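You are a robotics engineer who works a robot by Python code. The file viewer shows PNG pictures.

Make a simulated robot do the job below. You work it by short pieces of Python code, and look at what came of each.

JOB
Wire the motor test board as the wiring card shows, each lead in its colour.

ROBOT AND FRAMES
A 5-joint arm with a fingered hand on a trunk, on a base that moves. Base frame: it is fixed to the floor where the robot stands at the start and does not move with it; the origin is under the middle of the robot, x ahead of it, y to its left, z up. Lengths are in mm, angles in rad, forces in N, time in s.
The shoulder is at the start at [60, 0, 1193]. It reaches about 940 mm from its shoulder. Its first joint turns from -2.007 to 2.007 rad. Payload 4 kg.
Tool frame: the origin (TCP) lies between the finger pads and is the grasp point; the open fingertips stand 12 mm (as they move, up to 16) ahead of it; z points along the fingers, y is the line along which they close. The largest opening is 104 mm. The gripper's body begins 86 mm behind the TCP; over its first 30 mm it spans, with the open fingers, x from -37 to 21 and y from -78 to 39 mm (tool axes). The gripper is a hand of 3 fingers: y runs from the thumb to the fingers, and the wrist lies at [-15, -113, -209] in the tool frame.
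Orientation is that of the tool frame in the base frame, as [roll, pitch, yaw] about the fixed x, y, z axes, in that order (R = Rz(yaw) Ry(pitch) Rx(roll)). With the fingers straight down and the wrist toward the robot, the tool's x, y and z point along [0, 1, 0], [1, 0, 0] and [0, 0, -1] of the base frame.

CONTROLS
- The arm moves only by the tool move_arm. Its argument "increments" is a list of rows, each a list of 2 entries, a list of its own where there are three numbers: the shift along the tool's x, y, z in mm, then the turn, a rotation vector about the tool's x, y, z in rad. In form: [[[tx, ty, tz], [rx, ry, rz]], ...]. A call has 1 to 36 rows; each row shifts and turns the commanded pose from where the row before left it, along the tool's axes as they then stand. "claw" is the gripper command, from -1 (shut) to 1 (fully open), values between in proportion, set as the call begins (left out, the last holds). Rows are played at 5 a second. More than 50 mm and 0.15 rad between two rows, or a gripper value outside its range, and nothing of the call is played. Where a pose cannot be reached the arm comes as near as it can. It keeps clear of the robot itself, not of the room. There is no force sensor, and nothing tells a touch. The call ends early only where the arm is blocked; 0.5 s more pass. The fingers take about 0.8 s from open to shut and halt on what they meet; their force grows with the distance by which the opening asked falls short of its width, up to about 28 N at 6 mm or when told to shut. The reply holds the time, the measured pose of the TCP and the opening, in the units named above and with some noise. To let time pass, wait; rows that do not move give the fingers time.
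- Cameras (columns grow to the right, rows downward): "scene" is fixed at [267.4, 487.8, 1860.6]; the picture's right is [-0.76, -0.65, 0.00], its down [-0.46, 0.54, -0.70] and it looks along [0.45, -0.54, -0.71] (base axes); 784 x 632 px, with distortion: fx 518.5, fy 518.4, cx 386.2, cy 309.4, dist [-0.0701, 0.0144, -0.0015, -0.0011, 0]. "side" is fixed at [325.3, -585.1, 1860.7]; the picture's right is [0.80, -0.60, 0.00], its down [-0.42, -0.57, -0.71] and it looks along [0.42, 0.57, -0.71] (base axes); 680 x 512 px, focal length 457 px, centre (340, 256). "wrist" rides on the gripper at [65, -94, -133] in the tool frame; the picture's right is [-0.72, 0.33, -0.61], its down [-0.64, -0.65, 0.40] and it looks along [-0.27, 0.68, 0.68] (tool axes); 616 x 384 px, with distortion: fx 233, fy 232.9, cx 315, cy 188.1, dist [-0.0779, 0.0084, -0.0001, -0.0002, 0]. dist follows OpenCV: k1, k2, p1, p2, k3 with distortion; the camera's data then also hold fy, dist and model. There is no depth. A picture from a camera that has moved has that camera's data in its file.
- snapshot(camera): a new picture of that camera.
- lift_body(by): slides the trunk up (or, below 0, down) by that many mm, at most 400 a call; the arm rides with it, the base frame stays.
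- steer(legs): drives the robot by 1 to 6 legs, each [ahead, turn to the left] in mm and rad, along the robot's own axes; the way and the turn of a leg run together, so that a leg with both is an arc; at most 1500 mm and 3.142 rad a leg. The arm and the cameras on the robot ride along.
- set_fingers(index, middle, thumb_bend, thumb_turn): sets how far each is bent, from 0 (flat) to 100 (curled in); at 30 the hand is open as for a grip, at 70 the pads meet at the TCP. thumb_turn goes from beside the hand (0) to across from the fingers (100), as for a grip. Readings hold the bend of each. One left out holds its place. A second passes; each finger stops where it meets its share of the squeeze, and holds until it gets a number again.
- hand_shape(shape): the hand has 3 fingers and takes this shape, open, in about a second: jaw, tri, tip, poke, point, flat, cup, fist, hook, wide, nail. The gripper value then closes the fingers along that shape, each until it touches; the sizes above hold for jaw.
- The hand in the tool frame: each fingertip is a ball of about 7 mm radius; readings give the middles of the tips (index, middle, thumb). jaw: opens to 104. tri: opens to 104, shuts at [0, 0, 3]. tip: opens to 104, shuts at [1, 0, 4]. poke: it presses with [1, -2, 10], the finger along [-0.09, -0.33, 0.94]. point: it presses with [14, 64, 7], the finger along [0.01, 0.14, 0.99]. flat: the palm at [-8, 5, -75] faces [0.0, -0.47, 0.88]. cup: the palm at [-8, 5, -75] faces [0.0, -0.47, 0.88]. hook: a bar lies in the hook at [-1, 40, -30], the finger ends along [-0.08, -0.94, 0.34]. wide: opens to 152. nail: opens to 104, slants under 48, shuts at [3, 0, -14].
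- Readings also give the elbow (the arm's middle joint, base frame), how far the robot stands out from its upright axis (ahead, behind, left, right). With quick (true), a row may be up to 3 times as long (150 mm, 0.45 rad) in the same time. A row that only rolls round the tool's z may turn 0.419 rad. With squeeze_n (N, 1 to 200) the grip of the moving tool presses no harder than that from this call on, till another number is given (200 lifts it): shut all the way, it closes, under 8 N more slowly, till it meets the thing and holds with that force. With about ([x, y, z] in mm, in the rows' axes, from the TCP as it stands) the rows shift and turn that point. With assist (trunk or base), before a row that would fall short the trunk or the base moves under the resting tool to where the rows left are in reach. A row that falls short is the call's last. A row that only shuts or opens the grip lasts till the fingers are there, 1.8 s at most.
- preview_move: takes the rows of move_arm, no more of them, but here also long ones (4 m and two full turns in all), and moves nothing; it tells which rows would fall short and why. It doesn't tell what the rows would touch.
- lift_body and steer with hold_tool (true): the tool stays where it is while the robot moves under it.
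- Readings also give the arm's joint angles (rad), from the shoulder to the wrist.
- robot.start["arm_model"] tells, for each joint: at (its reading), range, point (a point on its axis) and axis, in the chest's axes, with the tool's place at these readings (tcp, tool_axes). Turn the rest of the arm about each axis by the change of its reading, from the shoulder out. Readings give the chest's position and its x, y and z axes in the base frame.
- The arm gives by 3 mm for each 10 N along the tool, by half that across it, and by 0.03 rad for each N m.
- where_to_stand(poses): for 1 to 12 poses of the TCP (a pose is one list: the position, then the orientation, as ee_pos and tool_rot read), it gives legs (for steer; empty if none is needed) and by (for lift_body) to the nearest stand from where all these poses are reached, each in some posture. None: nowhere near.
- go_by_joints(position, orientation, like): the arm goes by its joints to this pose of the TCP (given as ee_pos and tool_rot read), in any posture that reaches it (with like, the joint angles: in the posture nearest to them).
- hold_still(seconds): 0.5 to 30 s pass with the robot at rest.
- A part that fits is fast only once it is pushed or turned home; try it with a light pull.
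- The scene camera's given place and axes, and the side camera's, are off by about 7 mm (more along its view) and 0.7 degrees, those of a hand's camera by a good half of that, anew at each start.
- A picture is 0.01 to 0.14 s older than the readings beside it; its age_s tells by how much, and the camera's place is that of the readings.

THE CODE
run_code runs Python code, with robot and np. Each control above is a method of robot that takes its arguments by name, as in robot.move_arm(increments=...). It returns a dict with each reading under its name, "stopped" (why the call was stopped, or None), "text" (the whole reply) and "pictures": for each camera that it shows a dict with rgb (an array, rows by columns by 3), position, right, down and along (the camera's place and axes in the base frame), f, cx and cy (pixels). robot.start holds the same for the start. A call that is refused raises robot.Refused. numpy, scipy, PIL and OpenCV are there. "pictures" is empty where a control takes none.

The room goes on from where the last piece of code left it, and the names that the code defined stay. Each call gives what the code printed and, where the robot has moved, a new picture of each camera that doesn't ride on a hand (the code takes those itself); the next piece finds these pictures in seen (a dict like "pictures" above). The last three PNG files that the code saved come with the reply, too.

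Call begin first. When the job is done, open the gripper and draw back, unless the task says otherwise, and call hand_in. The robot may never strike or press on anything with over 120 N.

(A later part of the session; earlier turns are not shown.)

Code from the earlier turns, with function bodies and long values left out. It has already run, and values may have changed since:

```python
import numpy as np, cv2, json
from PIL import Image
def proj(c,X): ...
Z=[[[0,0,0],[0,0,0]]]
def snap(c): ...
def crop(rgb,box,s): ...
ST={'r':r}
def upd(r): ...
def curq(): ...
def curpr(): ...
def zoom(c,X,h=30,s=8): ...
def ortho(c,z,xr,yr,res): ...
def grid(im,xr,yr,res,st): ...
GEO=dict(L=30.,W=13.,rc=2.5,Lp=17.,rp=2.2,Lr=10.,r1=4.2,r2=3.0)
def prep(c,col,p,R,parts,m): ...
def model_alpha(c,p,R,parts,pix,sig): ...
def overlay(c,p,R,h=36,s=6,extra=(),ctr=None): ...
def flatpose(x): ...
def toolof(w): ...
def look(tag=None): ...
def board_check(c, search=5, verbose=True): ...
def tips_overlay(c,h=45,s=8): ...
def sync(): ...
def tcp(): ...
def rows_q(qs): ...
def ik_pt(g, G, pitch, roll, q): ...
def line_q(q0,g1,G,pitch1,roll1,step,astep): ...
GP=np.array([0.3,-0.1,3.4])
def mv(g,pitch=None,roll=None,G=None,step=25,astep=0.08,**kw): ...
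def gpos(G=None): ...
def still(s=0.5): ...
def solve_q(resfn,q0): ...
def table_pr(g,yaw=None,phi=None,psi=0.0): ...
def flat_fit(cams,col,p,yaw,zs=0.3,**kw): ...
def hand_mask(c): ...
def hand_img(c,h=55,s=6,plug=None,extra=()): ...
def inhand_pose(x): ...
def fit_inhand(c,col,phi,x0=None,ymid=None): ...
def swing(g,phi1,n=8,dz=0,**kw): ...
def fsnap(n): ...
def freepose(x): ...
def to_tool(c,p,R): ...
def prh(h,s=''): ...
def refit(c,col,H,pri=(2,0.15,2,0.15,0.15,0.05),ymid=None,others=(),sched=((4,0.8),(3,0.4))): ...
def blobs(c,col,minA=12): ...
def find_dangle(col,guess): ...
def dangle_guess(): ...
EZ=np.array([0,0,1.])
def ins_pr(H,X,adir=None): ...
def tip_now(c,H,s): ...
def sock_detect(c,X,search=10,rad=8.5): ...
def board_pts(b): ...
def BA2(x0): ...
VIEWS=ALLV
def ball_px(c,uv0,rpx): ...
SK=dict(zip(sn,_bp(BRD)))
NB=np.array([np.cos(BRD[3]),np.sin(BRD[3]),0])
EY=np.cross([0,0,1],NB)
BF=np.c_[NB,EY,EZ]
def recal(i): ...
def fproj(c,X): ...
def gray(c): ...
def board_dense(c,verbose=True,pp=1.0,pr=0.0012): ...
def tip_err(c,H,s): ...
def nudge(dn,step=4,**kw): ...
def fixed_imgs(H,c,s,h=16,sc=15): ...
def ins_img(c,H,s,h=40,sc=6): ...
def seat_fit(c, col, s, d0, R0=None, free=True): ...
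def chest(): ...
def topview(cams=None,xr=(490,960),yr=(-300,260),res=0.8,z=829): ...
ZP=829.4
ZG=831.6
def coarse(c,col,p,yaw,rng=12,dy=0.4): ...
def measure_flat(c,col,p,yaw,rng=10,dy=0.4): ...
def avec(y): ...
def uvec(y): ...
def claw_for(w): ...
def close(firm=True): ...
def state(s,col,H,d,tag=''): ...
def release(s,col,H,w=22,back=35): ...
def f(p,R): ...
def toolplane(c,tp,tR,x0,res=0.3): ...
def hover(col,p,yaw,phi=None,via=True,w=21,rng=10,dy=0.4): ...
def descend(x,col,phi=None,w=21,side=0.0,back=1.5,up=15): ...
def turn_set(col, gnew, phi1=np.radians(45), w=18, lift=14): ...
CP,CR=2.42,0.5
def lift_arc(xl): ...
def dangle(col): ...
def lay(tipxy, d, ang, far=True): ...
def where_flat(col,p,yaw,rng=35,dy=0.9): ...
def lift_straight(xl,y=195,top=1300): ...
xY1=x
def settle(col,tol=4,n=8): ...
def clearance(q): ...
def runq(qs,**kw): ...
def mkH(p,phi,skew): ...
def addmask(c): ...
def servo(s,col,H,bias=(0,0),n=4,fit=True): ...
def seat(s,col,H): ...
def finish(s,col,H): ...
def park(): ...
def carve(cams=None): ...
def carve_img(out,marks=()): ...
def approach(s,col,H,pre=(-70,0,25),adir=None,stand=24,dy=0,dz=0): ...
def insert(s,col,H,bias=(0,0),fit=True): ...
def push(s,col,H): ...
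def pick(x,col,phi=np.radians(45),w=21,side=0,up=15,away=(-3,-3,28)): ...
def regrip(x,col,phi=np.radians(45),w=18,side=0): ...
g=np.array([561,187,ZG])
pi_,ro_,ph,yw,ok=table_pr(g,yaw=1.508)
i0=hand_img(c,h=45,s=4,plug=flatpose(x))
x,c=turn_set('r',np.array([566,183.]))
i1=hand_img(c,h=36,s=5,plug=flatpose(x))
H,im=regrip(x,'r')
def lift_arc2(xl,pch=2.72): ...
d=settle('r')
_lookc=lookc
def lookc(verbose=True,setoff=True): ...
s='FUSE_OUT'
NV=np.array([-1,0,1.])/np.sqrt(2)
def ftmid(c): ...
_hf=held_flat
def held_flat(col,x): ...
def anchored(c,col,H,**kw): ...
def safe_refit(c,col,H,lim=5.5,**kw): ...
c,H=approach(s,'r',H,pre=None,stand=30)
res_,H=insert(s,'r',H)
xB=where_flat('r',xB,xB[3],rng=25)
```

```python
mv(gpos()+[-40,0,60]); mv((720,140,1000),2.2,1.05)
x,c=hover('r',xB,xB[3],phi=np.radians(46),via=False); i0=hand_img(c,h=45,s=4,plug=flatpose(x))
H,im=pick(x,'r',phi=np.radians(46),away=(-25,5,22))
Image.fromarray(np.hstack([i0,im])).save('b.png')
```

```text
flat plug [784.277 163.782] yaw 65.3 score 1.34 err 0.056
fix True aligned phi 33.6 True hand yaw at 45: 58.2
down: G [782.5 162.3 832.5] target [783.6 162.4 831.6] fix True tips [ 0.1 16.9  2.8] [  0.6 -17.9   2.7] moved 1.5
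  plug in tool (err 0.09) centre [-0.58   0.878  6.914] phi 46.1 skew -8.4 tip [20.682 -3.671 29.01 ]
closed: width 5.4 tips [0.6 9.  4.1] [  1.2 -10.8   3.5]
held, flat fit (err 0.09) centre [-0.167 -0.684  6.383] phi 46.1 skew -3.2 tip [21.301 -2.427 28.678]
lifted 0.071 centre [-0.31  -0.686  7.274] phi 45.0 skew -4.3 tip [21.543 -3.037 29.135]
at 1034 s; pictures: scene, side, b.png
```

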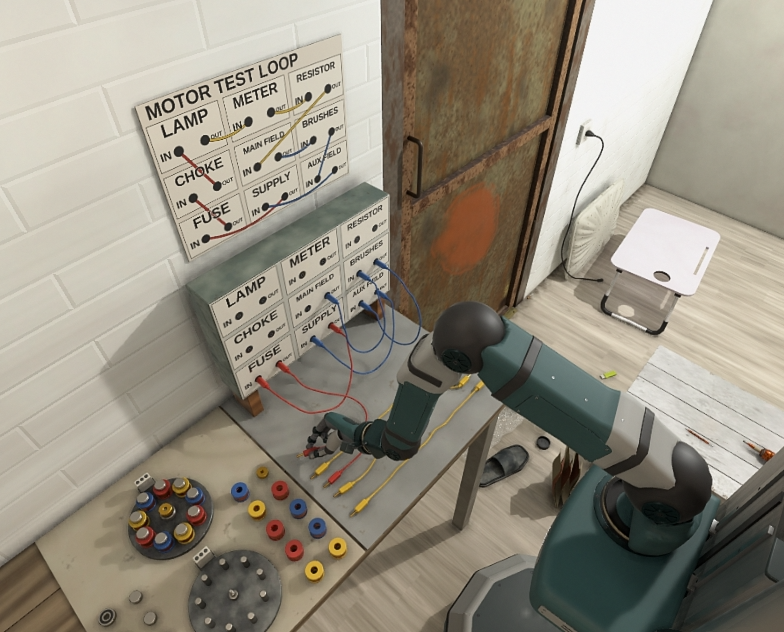

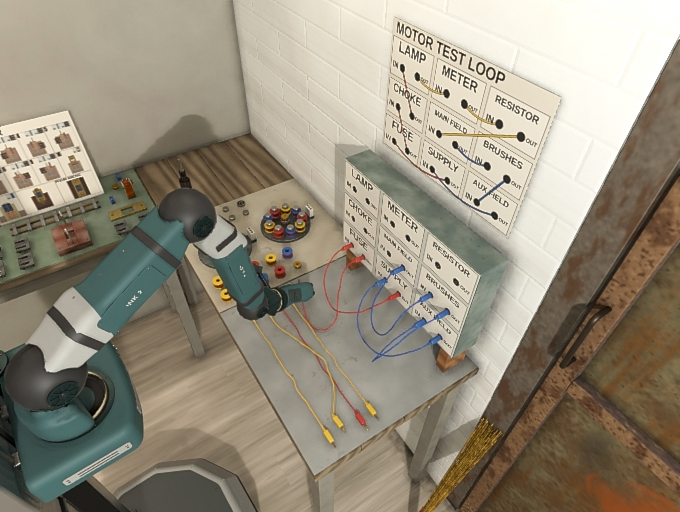

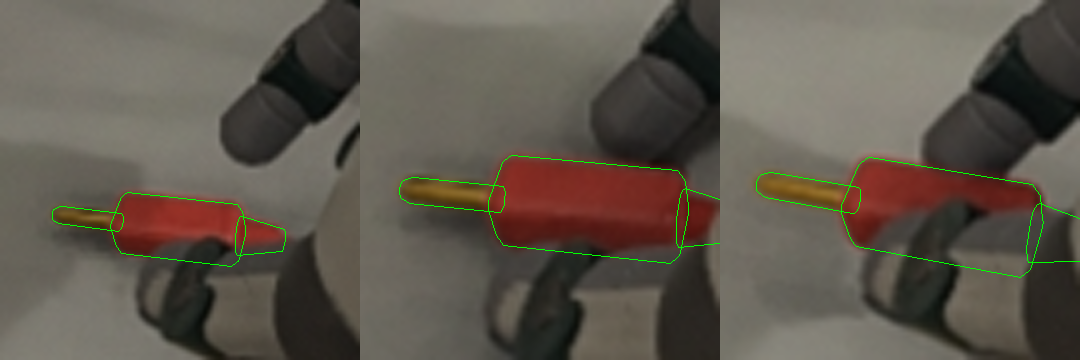

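```python
s='CHOKE_IN'
mv((745,170,950),step=12); mv((765,160,1060),step=14)
c,H=approach(s,'r',H,pre=(-70,0,20),stand=20)
res_,H=insert(s,'r',H)
```

```text
anchor: by width -0.4, by height -1.3
refit 0.090 centre [ 0.008 -1.103  6.923] phi 46.7 skew -1.1 tip [21.281 -1.698 29.465]
(array([-20.774,  -0.97 ,  -3.01 ]), array([-0.235, -3.622])) True
close fit 0.085 centre [-0.529 -1.104  6.999] phi 47.0 skew -1.9 tip [20.604 -2.138 29.656]
  change [-0.3  0.8  0.1] px [0.3 1. ]
servo [-8.   1.2  0.2] [0.8 0.6] True
servo [-4.4 -0.2  0. ] [0.7 0.6] True
enter hand [ 1.1 -0.4  0.2] cmd [ 4.  -0.4 -0. ] w 5.1 seat: depth 0.1 side -1.1 yaw 1.5 pitch 0.0 err 0.099
blocked
RESULT CHOKE_IN blocked
at 1054 s; pictures: scene, side, f.png, a.png
```

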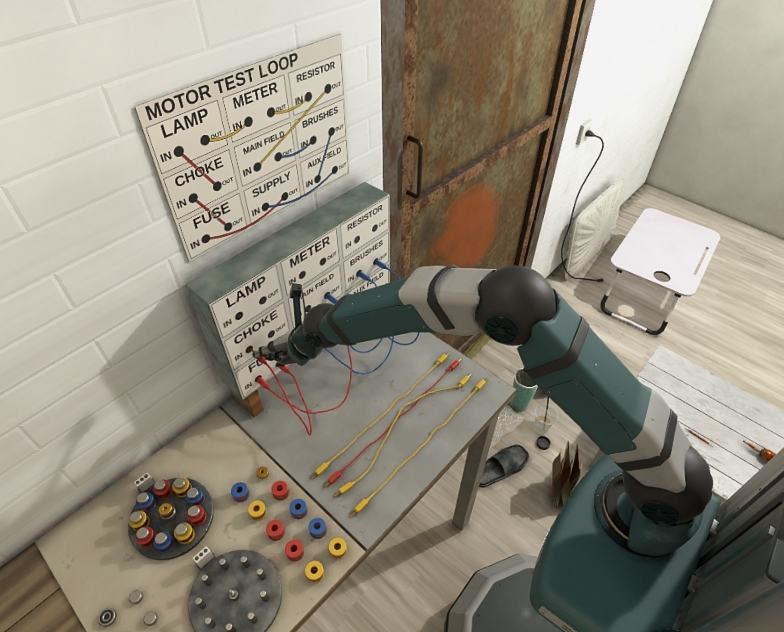

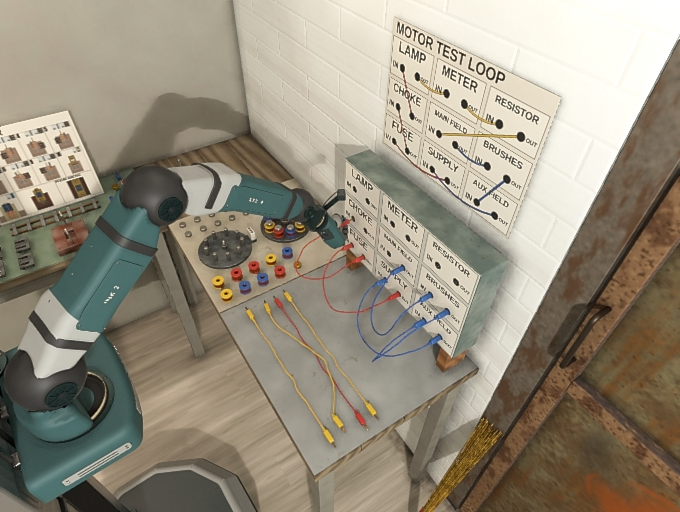

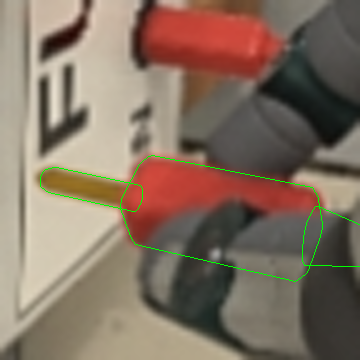

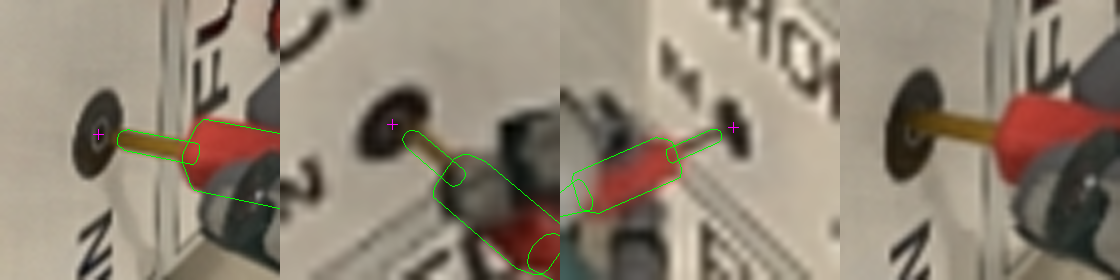

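```python
nudge([-9,0,0],step=2); still()
c=lookc(False); h=anchored(c,'r',H); prh(h,'now %.3f'%h['e']); print(ST['r']['fingertips'],tip_now(c,h,s))
def shift_ray(H,c,t):
    # move the tip estimate along the camera ray by t (negative: toward the camera), turning about the centre
    d=H['tip']-c['tR'].T@(c['position']-c['tp']); d/=np.linalg.norm(d); tip=H['tip']+t*d; p=H['p']+0.4*t*d; a=(tip-p)/np.linalg.norm(tip-p)
    h=mkH(tip-a*(GEO['L']/2+GEO['Lp']),np.arctan2(a[2],a[0]),np.arcsin(a[1])); return h
H=shift_ray(H,c,-2.0); prh(H,'corrected')
res_,H=insert(s,'r',H,fit=False)
```

```text
anchor: by width 0.1, by height -0.2
now 0.105 centre [ 0.58  -1.073  6.206] phi 42.1 skew 0.5 tip [23.571 -0.787 26.999]
[[1.5, 9.3, 4.0], [-7.4, -1.8, -60.7], [2.8, -12.3, 3.7]] (array([-4.378, -3.722,  1.218]), array([-4.86 ,  1.032]))
corrected centre [-0.725 -1.453  5.94 ] phi 45.3 skew -3.0 tip [21.047 -3.081 27.948]
servo [-8.4 -0.3  0.8] [-0.2  0.2] True
servo [-5.5 -0.3 -0.4] [-0.2  0.2] True
enter hand [ 3.9 -0.3 -0.2] cmd [ 4.  -0.3 -0.5] w 7.2 seat: depth 3.4 side -0.3 yaw 2.3 pitch -0.1 err 0.096
push hand [ 7.4 -0.8  0.5] cmd [ 8.  -0.4 -0.8] w 4.8 seat: depth 6.8 side -0.4 yaw 2.9 pitch -0.1 err 0.103
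push hand [10.  -0.5  0. ] cmd [12.5 -0.4 -1.1] w 4.9 seat: depth 8.9 side -0.2 yaw 2.6 pitch -0.0 err 0.100
push hand [12.5 -0.3  0.3] cmd [17.  -0.5 -1.4] w 4.9 seat: depth 11.1 side -0.2 yaw 2.5 pitch -0.1 err 0.093
push hand [16.7 -0.5  0.6] cmd [19.5 -0.5 -1.6] w 5.0 seat: depth 17.8 side -0.6 yaw 2.4 pitch 0.0 err 0.109
home
at hand [16.8 -0.5  0.5] cmd [19.5 -0.5 -1.6] w 5.0 seat: depth 17.8 side -0.6 yaw 2.4 pitch 0.0 err 0.108
press hand [16.9 -0.5  0.3] cmd [21.5 -0.5 -1.7] w 5.1 seat: depth 17.5 side -0.4 yaw 2.7 pitch 0.0 err 0.133
pull hand [15.  -0.1  0.3] cmd [13.4 -0.4 -1.7] w 5.1 seat: depth 17.6 side -0.1 yaw 2.2 pitch 0.0 err 0.134
press hand [16.6  0.   0.5] cmd [20.5 -0.5 -1.7] w 5.2 seat: depth 17.9 side -0.3 yaw 2.0 pitch -0.1 err 0.116
seat: depth 16.9 side -0.3 yaw 0.5 pitch 0.2 err 0.107
seat: depth 17.1 side -0.2 yaw 0.7 pitch 0.3 err 0.090
RESULT CHOKE_IN done
at 1077 s; pictures: scene, side, a.png
```

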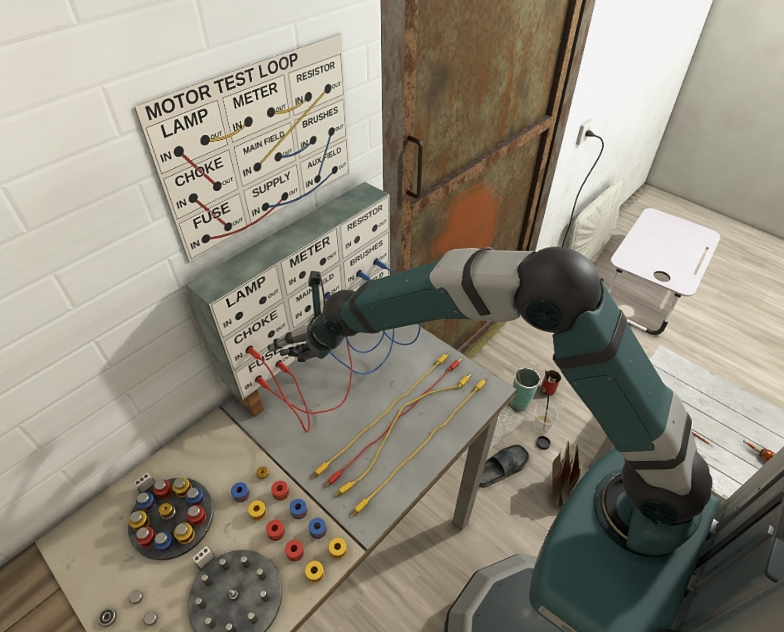

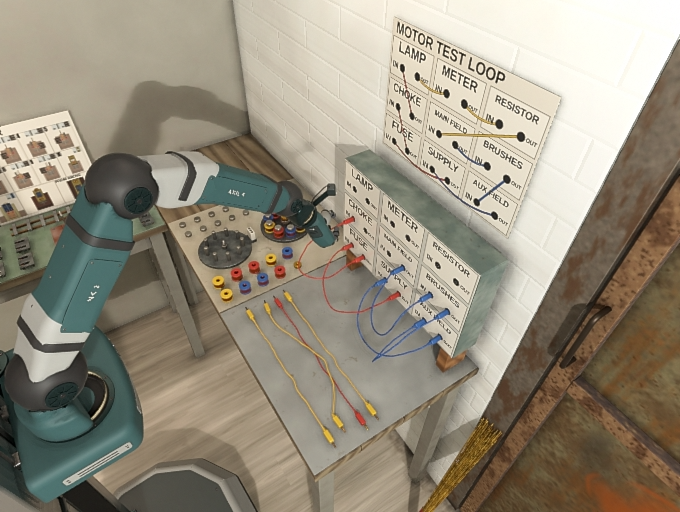

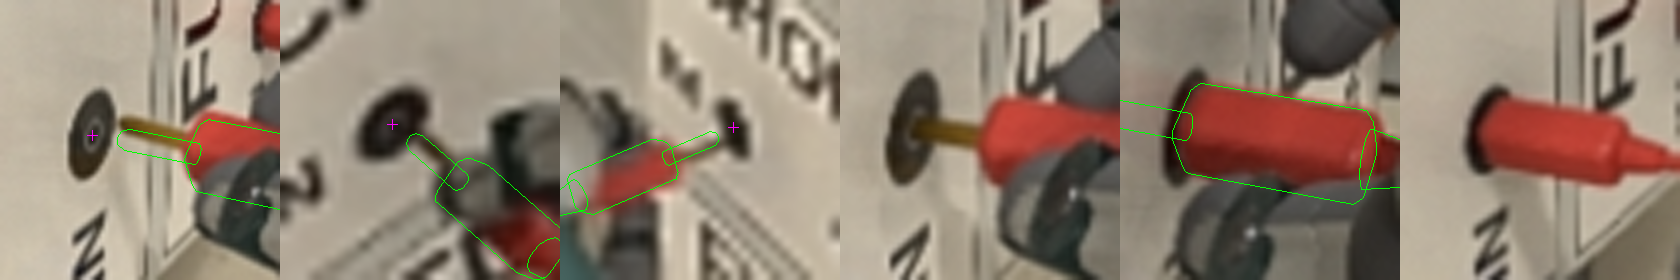

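```python
mv(gpos()+[-50,0,60]); mv((660,140,1020),2.2,1.05); sync()
x,c=hover('y',xY1,xY1[3],phi=np.radians(45),via=False,w=20); i0=hand_img(c,h=45,s=4,plug=flatpose(x))
H,im=pick(x,'y',w=20,side=0.5,away=(-3,-3,28))
Image.fromarray(np.hstack([i0,im])).save('a.png')
lift_arc2(622,2.5)
mv((788,25,1300),CP,CR,step=10); d=settle('y')
```

```text
flat plug [649.284 176.369] yaw 76.9 score 1.36 err 0.089
fix False aligned phi 25.1 True hand yaw at 45: 62.5
down: G [648.6 174.4 832.6] target [649.2 175.3 831.6] fix False tips [-0.3 17.2  4. ] [  0.4 -17.    2.8] moved 1.5
  plug in tool (err 0.11) centre [-0.853  1.313  6.742] phi 45.1 skew -15.8 tip [20.218 -7.126 27.856]
closed: width 6.5 tips [ 0.9 11.   4.5] [  1.1 -10.8   3.5]
held, flat fit (err 0.12) centre [-0.733  1.009  6.245] phi 45.0 skew -9.1 tip [20.91  -3.892 27.891]
lifted 0.133 centre [-0.556  0.985  6.785] phi 47.2 skew -6.7 tip [20.357 -2.615 29.384]
dangling [770.7 -29.8 931.4] spread 4.6 waits 2 offset [ -17.3  -54.8 -368.6]
at 1140 s; pictures: scene, side, a.png
```

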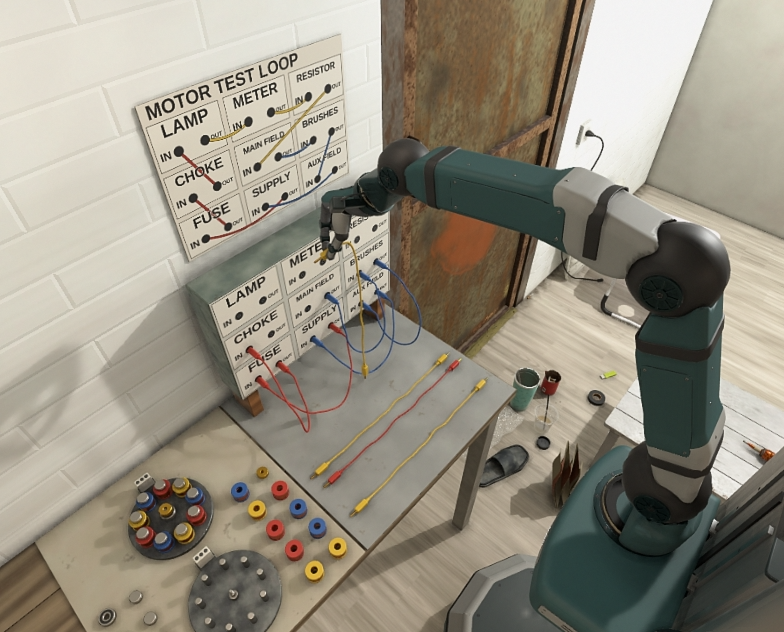

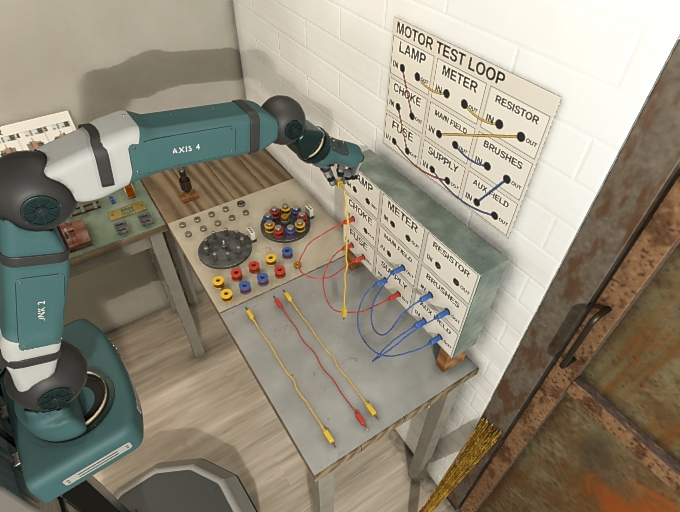

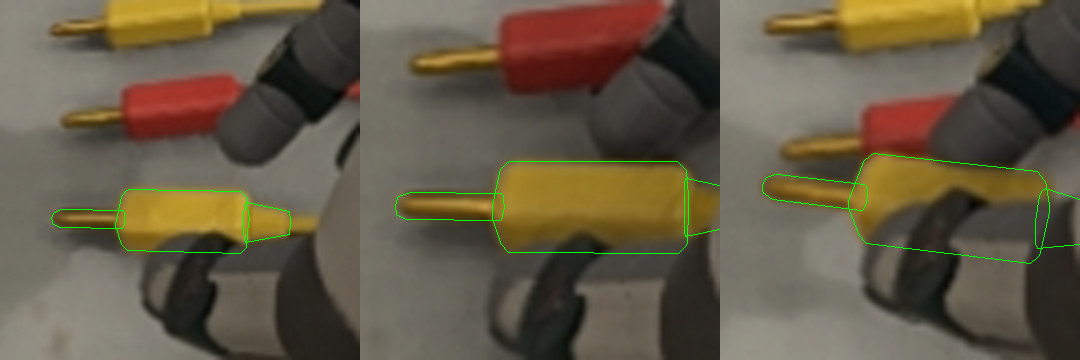

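```python
def ray_bias(c,col,x):
    addmask(c); x2,e=flat_fit([c],col,x,x[3],zs=0.02,sched=((5,1.0),(3,0.4))); hf=to_tool(c,*flatpose(x2)); h=refit(c,col,hf,pri=(1.0,0.1,1.0,0.12,0.12,0.05))
    d=hf['tip']-c['tR'].T@(c['position']-c['tp']); d/=np.linalg.norm(d); return (h['tip']-hf['tip'])@d,e
for col,x_ in (('y',np.array([649.3,176.4,ZP,1.3])),('r',np.array([784.3,163.8,ZP,1.1])),('r',np.array([849.8,121,ZP,1.0])),('b',np.array([752.6,-50.5,ZP,0.82]))):
    for i,w in enumerate(VIEWS):
        if 'r' not in w: continue
        tp,tR=toolof(w)
        if np.linalg.norm(tp+tR@GP-x_[:3])<6 and i>40: print(col,i,w['r']['width'],np.round(ray_bias(recal(i),col,x_),2))
lay((772,-26),d,np.radians(-134))
xB=where_flat('y',(750,-52),np.radians(48),rng=22,dy=0.7)
s='MAIN_IN'
c,H=approach(s,'y',H,pre=(-75,0,40),stand=22,dy=35)
xB=where_flat('y',xB,xB[3],rng=18,dy=0.7)
```

```text
y 288 16.9 [2.36 0.11]
y 289 6.5 [1.3  0.12]
r 265 22.6 [0.89 0.09]
r 266 5.4 [0.49 0.09]
r 157 21.1 [1.21 0.08]
r 158 20.9 [1.52 0.08]
r 159 3.5 [0.03 0.1 ]
b 221 20.2 [0.25 0.11]
b 222 4.8 [-0.07  0.14]
scene [739. -42.] yaw 32 score 1.11
side [737. -44.] yaw 32 score 1.07
  anchor: by width -1.7, by height -1.1
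refit 0.111 centre [0.084 0.275 6.392] phi 41.7 skew -0.7 tip [23.243 -0.128 26.996]
(array([-23.066,  32.359,   0.528]), array([-5.093, -1.33 ])) True
scene [739. -41.] yaw 30 score 1.00
side [738. -43.] yaw 30 score 1.11
at 1167 s; pictures: scene, side, f.png
```

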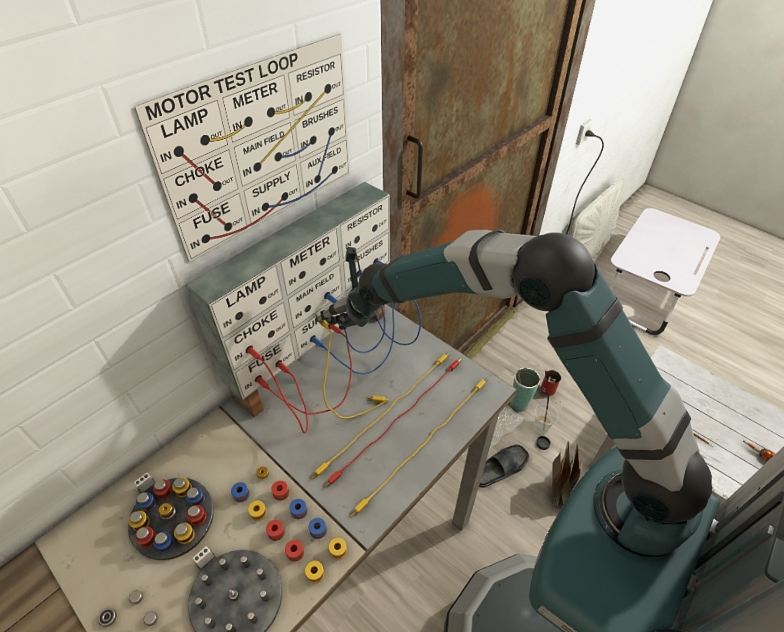

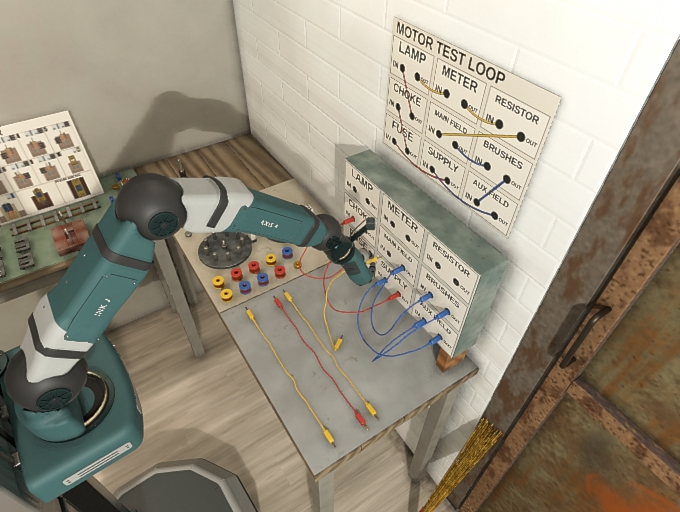

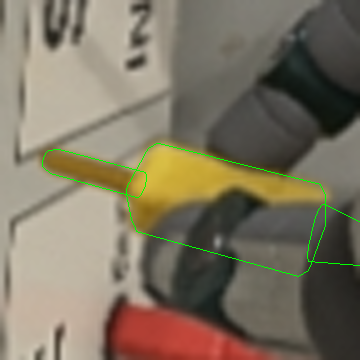

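```python
BIAS={'y':1.5,'r':1.0,'b':0.2}
def servo(s,col,H,bias=(0,0),n=4,fit=True):
    c=lookc(False); Hb=shift_ray(H,c,-BIAS[col]) if fit else H
    pi_,ro_,ok=ins_pr(Hb,SK[s]-8*NB); p0,r0=curpr()
    if not ok or abs(pi_-p0)>0.2 or abs(ro_-r0)>0.25: raise Exception('large turn near the board')
    mv(SK[s]-8*NB+bias[0]*EY+bias[1]*EZ,pi_,ro_,G=Hb['tip'],step=4); still()
    for k in range(n):
        c=lookc(False)
        if k==0 and fit:
            h=refit(c,col,H,pri=(0.5,0.1,0.5,0.04,0.04,0.05)); prh(h,'close fit %.3f'%h['e'])
            d_=(c['tR']@(h['tip']-H['tip']))@BF; px=proj(c,c['tp']+c['tR']@h['tip'])-proj(c,c['tp']+c['tR']@H['tip']); print('  change',d_.round(1),'px',px.round(1))
            if h['e']<0.19 and np.linalg.norm(px)>0.8:
                if np.linalg.norm(d_)>3.5: Image.fromarray(hand_img(c,h=45,s=5,plug=h['world'])).save('bad.png'); raise Exception('plug moved in the hand')
                Hb=shift_ray(h,c,-BIAS[col])
        e=tip_err(c,Hb,s)-[0,bias[0],bias[1]]; print('servo',e.round(1),tip_now(c,Hb,s)[1].round(1),c['fix'])
        if not c['fix']: raise Exception('board not located')
        if k>0 and np.abs(e[1:]).max()<0.6: break
        if k==n-1: break
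        nudge(np.array([[-5,-3.5,-2.5,-2][k],0,0])-e,step=2); still()
    return c,Hb
c,H=servo(s,'y',H); top=np.hstack([ins_img(c,H,s,35,4)]+fixed_imgs(H,c,s,14,10))
res_,ims=push(s,'y',H); print(res_)
Image.fromarray(np.hstack([top]+ims)).save('a.png')
```

```text
close fit 0.108 centre [-0.621  0.244  6.938] phi 41.8 skew 0.6 tip [22.492  0.581 27.594]
  change [-0.2  0.2 -1.2] px [0.8 0.1]
servo [-7.7 -0.  -0.6] [-0.9 -1.1] True
servo [-5.2 -0.4  0.1] [-0.9 -1.1] True
enter hand [ 4.3 -1.5 -0.3] cmd [ 4.  -0.4  0.1] w 7.1 seat: depth 4.0 side -0.2 yaw 0.6 pitch -0.1 err 0.131
push hand [ 6.5 -1.3 -0.7] cmd [ 8.  -0.4 -0.2] w 6.0 seat: depth 5.6 side -0.4 yaw 0.6 pitch -0.1 err 0.150
push hand [11.3 -1.1 -0.4] cmd [12.5 -0.4 -0.5] w 5.9 seat: depth 10.5 side -0.5 yaw -0.2 pitch -0.1 err 0.155
push hand [13.1 -1.1 -1.2] cmd [17.  -0.4 -0.8] w 5.9 seat: depth 11.9 side -0.7 yaw -0.5 pitch -0.1 err 0.178
push hand [17.  -0.8 -1.1] cmd [20.1 -0.4 -1. ] w 5.9 seat: depth 18.1 side -0.6 yaw -0.4 pitch -0.0 err 0.145
home
at 1179 s; pictures: scene, side, a.png
```

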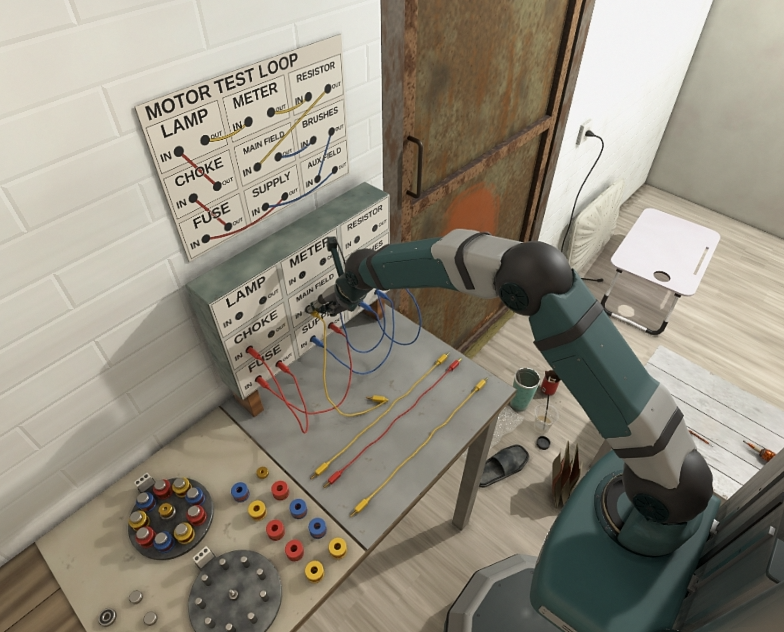

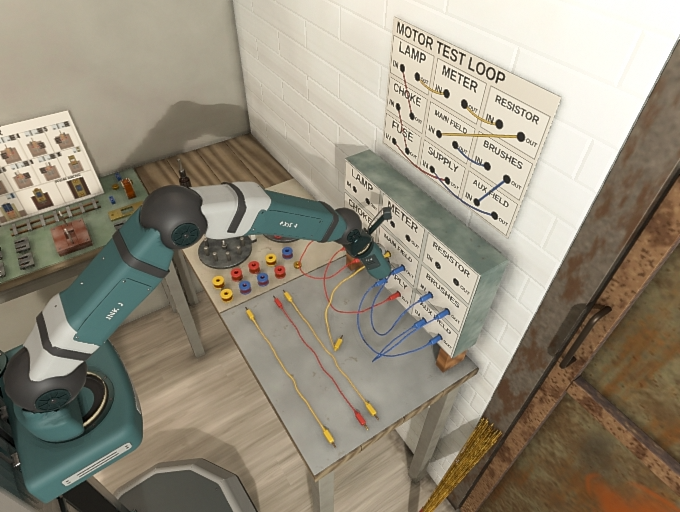

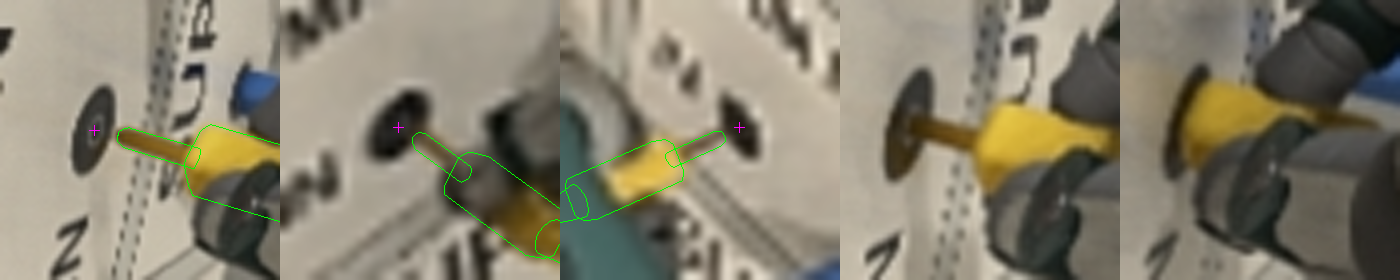

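```python
def pull_out(s,col,H,until=10.0):
    c,d,cm,x=state(s,col,H,16.5,'at'); hd=tip_now(c,H,s)[0][0]; nudge([hd-3-cm,0,0.3],step=1.5); still()
    for k in range(8):
        c,d,cm,x=state(s,col,H,d-1,'pull'); hd=tip_now(c,H,s)[0][0]
        if d<until: return True,d
        if hd-cm>7 or d-hd>5.5: return False,d
        nudge([-2.2,0,0.1],step=0.8); still()
    return False,d
ok,d=pull_out(s,'y',H); print(ok,d,ST['r']['fingertips'])
```

```text
at hand [17.  -0.9 -1.1] cmd [20.1 -0.4 -1. ] w 5.9 seat: depth 18.1 side -0.6 yaw -0.2 pitch -0.0 err 0.145
pull hand [15.2 -0.5 -1.5] cmd [14.  -0.4 -0.7] w 7.1 seat: depth 18.5 side -0.3 yaw 0.1 pitch 0.0 err 0.137
pull hand [14.7  0.2 -1.2] cmd [11.8 -0.4 -0.6] w 5.4 seat: depth 18.2 side 0.1 yaw -1.4 pitch 0.0 err 0.160
pull hand [14.4  0.3 -1.3] cmd [ 9.6 -0.4 -0.5] w 5.4 seat: depth 17.8 side -0.0 yaw -1.7 pitch -0.1 err 0.170
pull hand [12.4 -0.1 -0.9] cmd [ 7.4 -0.4 -0.4] w 5.5 seat: depth 14.2 side 0.0 yaw -1.2 pitch -0.0 err 0.170
pull hand [ 6.5 -1.  -0.8] cmd [ 5.2 -0.4 -0.3] w 6.0 seat: depth 6.7 side -0.4 yaw -0.7 pitch -0.1 err 0.184
True 6.721783133318068 [[1.5, 8.3, 4.8], [-8.0, -2.3, -58.8], [1.5, -11.8, 3.5]]
at 1187 s; pictures: scene, side
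```

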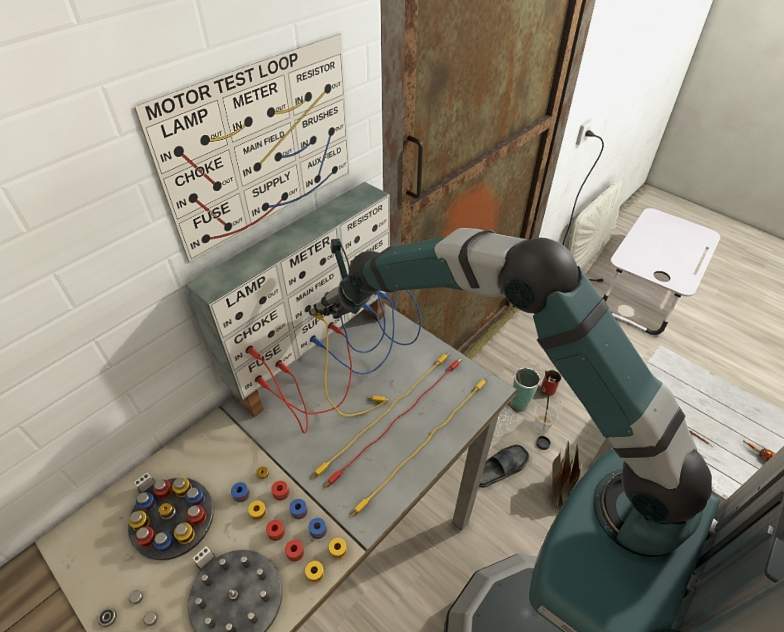

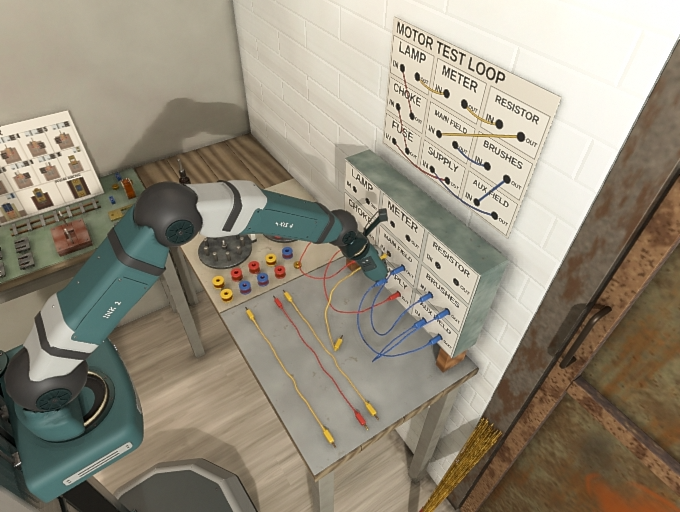

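```python
nudge([15,-0.3,-0.6],step=1.3); still(); c,d,cm,x=state(s,'y',H,15,'again')
d=finish(s,'y',H); print(d)
PARK=dict(H=H,pr=curpr())
if min(d)>15.3:
    ims=release(s,'y',H)
    xB=where_flat('y',xB,xB[3],rng=15,dy=0.6)
    mv(gpos()+[-60,0,40]); mv((700,-60,1020),2.2,1.05)
    x,c=hover('y',xB,xB[3],phi=np.radians(45),via=False); Image.fromarray(np.hstack([hand_img(c,h=70,s=4,plug=flatpose(x)),np.vstack(ims)])).save('a.png')
    Image.fromarray(grid(ortho(c,826,(680,800),(-100,40),0.3),(680,800),(-100,40),0.3,20)).save('b.png')
```

```text
again hand [15.9 -1.3 -1.1] cmd [20.2 -0.7 -0.9] w 6.1 seat: depth 15.1 side -0.7 yaw 0.7 pitch -0.1 err 0.131
at hand [15.9 -1.3 -1. ] cmd [20.2 -0.7 -0.9] w 6.1 seat: depth 15.1 side -0.7 yaw 0.7 pitch -0.1 err 0.131
press hand [17.6 -0.9 -1.1] cmd [22.2 -0.7 -1. ] w 6.1 seat: depth 18.4 side -0.5 yaw -0.5 pitch 0.0 err 0.138
pull hand [15.5 -0.5 -0.5] cmd [14.1 -0.7 -1. ] w 6.3 seat: depth 18.3 side -0.2 yaw -1.4 pitch -0.0 err 0.142
press hand [17.5 -1.  -0.9] cmd [21.2 -0.7 -1. ] w 6.3 seat: depth 18.2 side -0.5 yaw -0.4 pitch -0.0 err 0.128
(np.float64(18.35725908721691), np.float64(18.338610235465076), np.float64(18.240267379353902))
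seat: depth 17.8 side -0.3 yaw -0.2 pitch 0.1 err 0.098
seat: depth 17.6 side -0.2 yaw -0.1 pitch 0.3 err 0.140
scene [739. -41.] yaw 30 score 1.01
side [738. -43.] yaw 30 score 1.11
flat plug [742.763 -40.359] yaw 30.7 score 1.34 err 0.087
fix True aligned phi 67.9 True hand yaw at 45: 38.4
at 1210 s; pictures: scene, side, a.png, b.png
```

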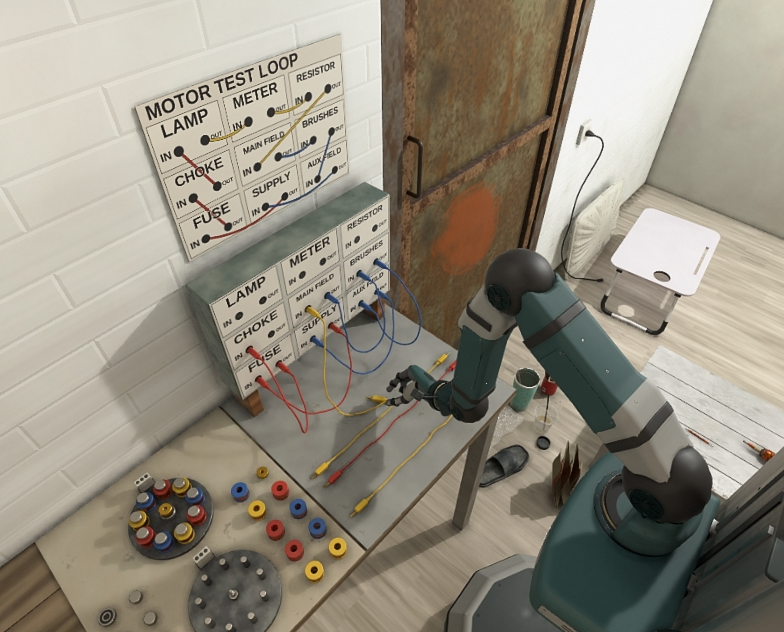

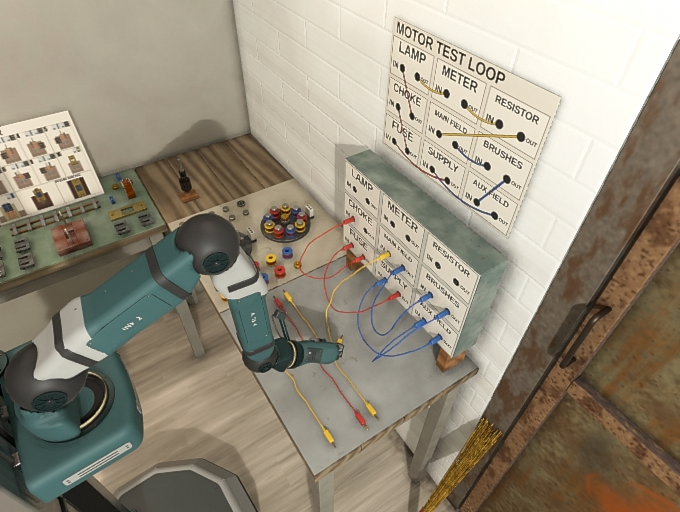

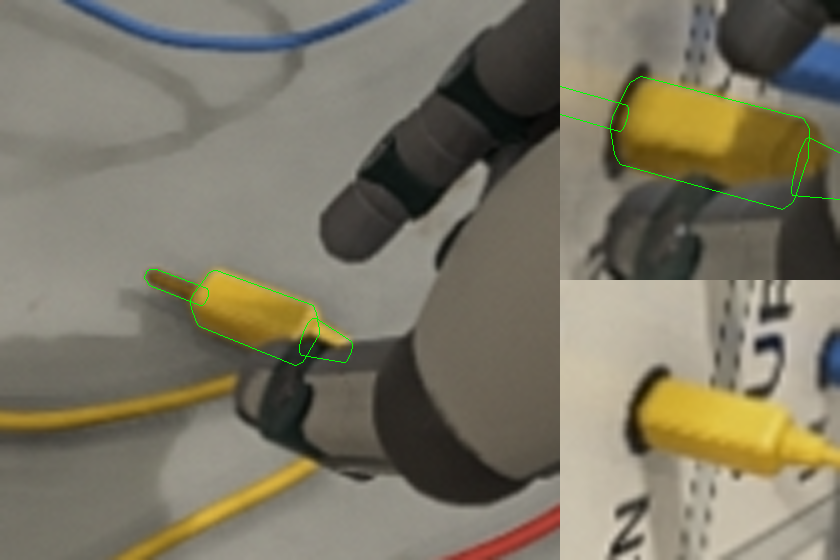

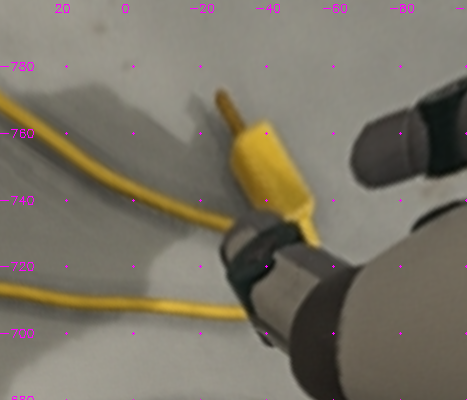

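```python
c1,h,x1=descend(x,'y',phi=np.radians(45),w=20,side=-1.0,back=-15); i0=hand_img(c1,h=45,s=4,plug=h['world'])
yw=np.arctan2(tcp()[1][1,1],tcp()[1][0,1])+np.pi/2
mv(gpos()-16*avec(x[3])+1.0*uvec(yw)+[0,0,0.2],step=2); still()
c=lookc(False); x2=measure_flat(c,'y',x,x[3],rng=12); h=to_tool(c,*flatpose(x2)); prh(h); print(ST['r']['fingertips'])
Image.fromarray(np.hstack([i0,hand_img(c,h=45,s=4,plug=h['world']),zoom(fsnap('scene'),x2[:3],18,10)[0]])).save('a.png')
```

```text
down: G [756.1 -34.7 832.8] target [756.3 -33.5 831.6] fix True tips [-0.3 17.1  4.2] [  0.1 -17.8   2.8] moved 1.3
  plug in tool (err 0.10) centre [-12.479  -3.376  -4.588] phi 45.1 skew 7.3 tip [ 9.234  0.555 17.186]
flat plug [734.586 -46.585] yaw 35.5 score 1.22 err 0.129
 centre [-8.387 -0.69  -0.197] phi 44.8 skew 3.2 tip [13.585  1.062 21.601]
[[-0.3, 17.1, 4.2], [-9.0, -4.8, -47.0], [0.1, -17.8, 2.8]]
at 1217 s; pictures: scene, side, a.png
```

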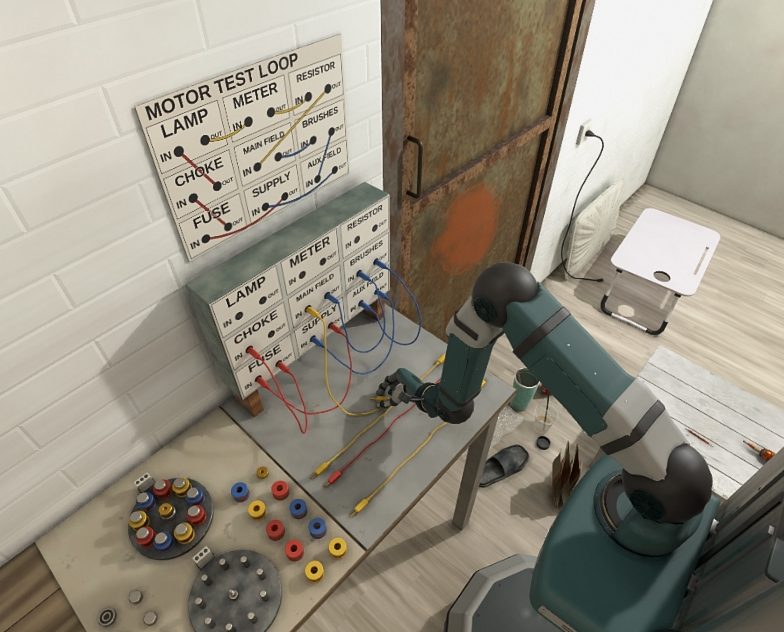

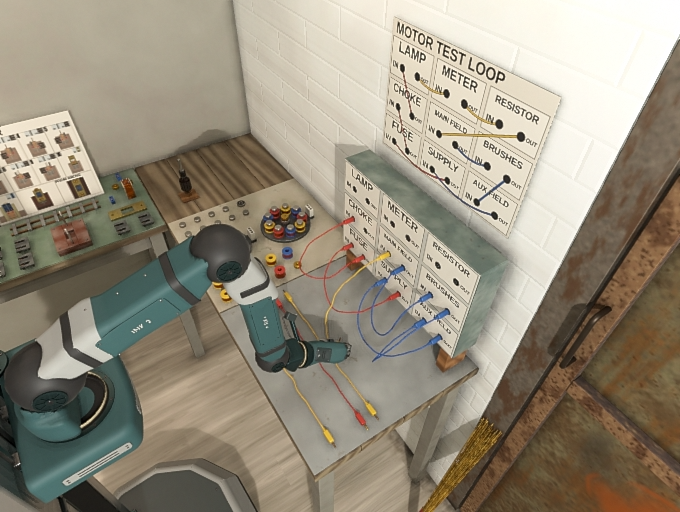

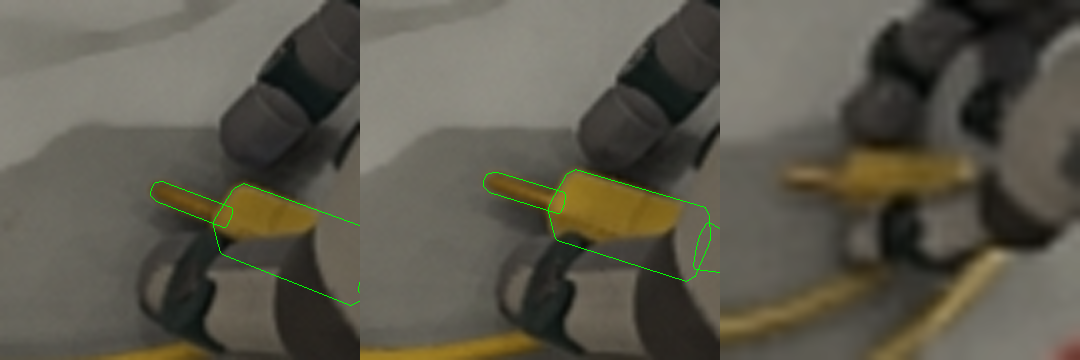

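```python
close(); c,h=held_flat('y',x2)
mv(gpos()+[-8,0,30],step=6); mv((715,-30,950),step=12)
gn=np.array([750,70,ZG]); pi_,ro_,ph,yw,ok=table_pr(gn,phi=np.radians(45))
mv((712,50,950),pi_,ro_,step=12); still(1); s1=snap('scene')['rgb']
mv(gn-35*avec(yw)+[0,0,35],step=10); mv(gn-15*avec(yw)+[0,0,8],step=6); still(); lookc(False); mv(gn+[0,0,1],step=4)
upd(robot.move_arm(increments=Z*3,claw=claw_for(20))); still(1)
c=lookc(False); x=measure_flat(c,'y',gpos()-8*avec(yw),yw,rng=8); print(np.degrees(yw))
Image.fromarray(np.hstack([hand_img(c,h=60,s=4,plug=flatpose(x)),crop(s1,(270,300,430,460),3),crop(snap('scene')['rgb'],(270,300,430,460),3)])).save('a.png')
```

```text
closed: width 7.1 tips [2.4 9.1 4.1] [  1.6 -12.5   2.7]
held, flat fit (err 0.12) centre [-8.123  0.432 -0.595] phi 44.7 skew -4.0 tip [13.85  -1.742 21.163]
flat plug [743.135  64.25 ] yaw 50.8 score 1.22 err 0.146
49.5981191135498
at 1235 s; pictures: scene, side, a.png
```

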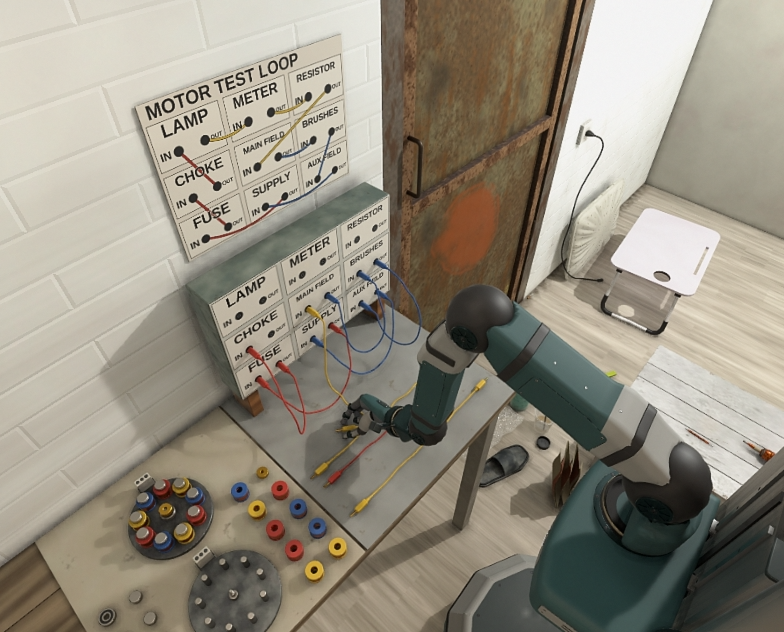

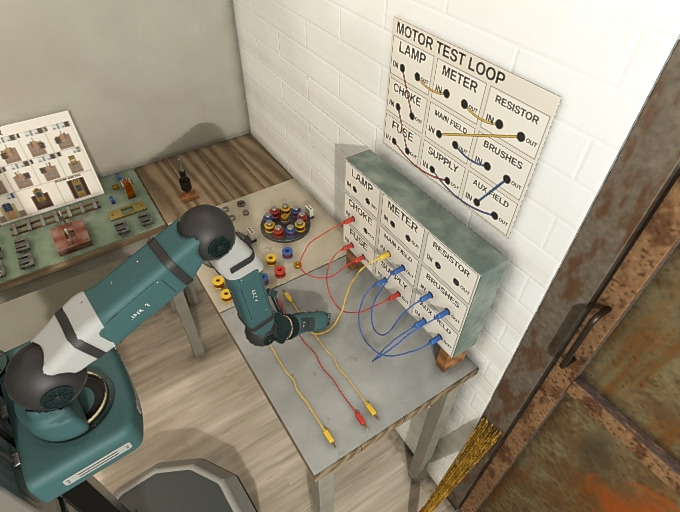

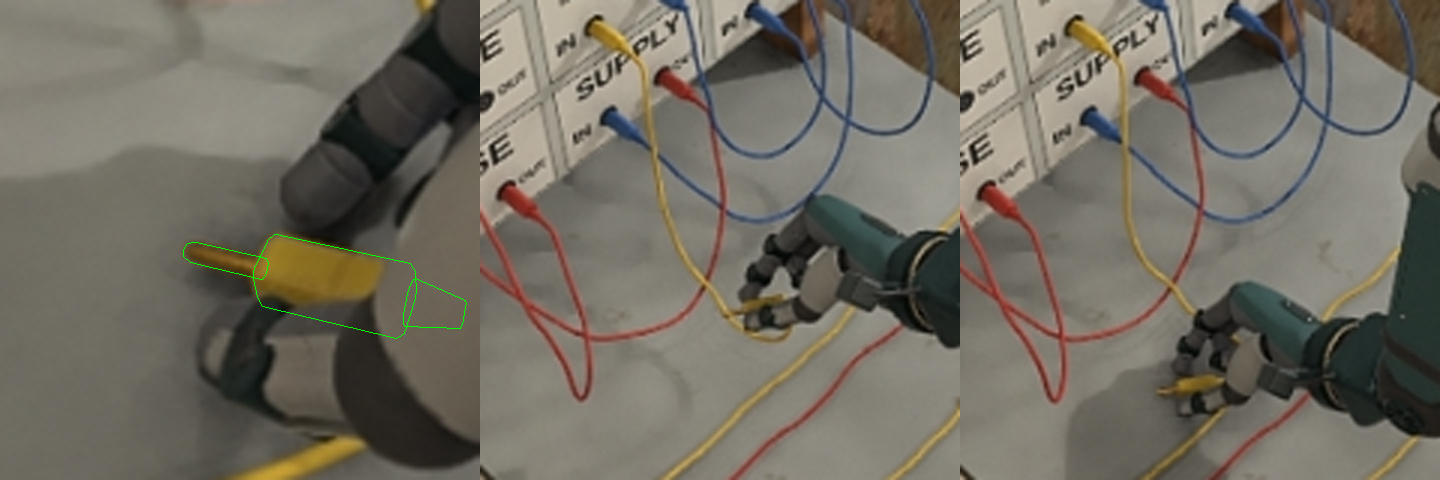

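```python
H,im=pick(x,'y',w=20,up=0,away=(-12,-5,28)); Image.fromarray(im).save('b.png')
s='RES_IN'
mv((715,50,960),step=12); mv((730,0,1090),step=14); mv((760,-90,1170),step=14)
c,H=approach(s,'y',H,pre=(-65,10,20),stand=20,dy=0)
```

```text
down: G [742.3  63.3 832.7] target [742.2  63.1 831.6] fix True tips [ 0.2 17.   3.8] [  1.2 -18.5   3.1] moved 1.1
  plug in tool (err 0.13) centre [-1.041 -0.055  6.707] phi 45.0 skew -2.0 tip [20.881 -1.113 28.6  ]
closed: width 7.2 tips [1.1 8.5 4.1] [  0.9 -12.1   2.2]
held, flat fit (err 0.13) centre [-0.955 -0.553  5.613] phi 44.9 skew 0.4 tip [20.993 -0.321 27.504]
lifted 0.096 centre [-1.154 -0.559  6.585] phi 48.8 skew 3.8 tip [19.207  1.499 29.87 ]
  anchor: by width -2.1, by height -1.1
refit 0.162 centre [-0.859 -1.376  5.761] phi 49.7 skew 4.3 tip [19.122  0.937 29.349]
(array([-19.071,   0.086,  -0.081]), array([ 0.193, -1.24 ])) True
at 1255 s; pictures: scene, side, b.png, f.png
```

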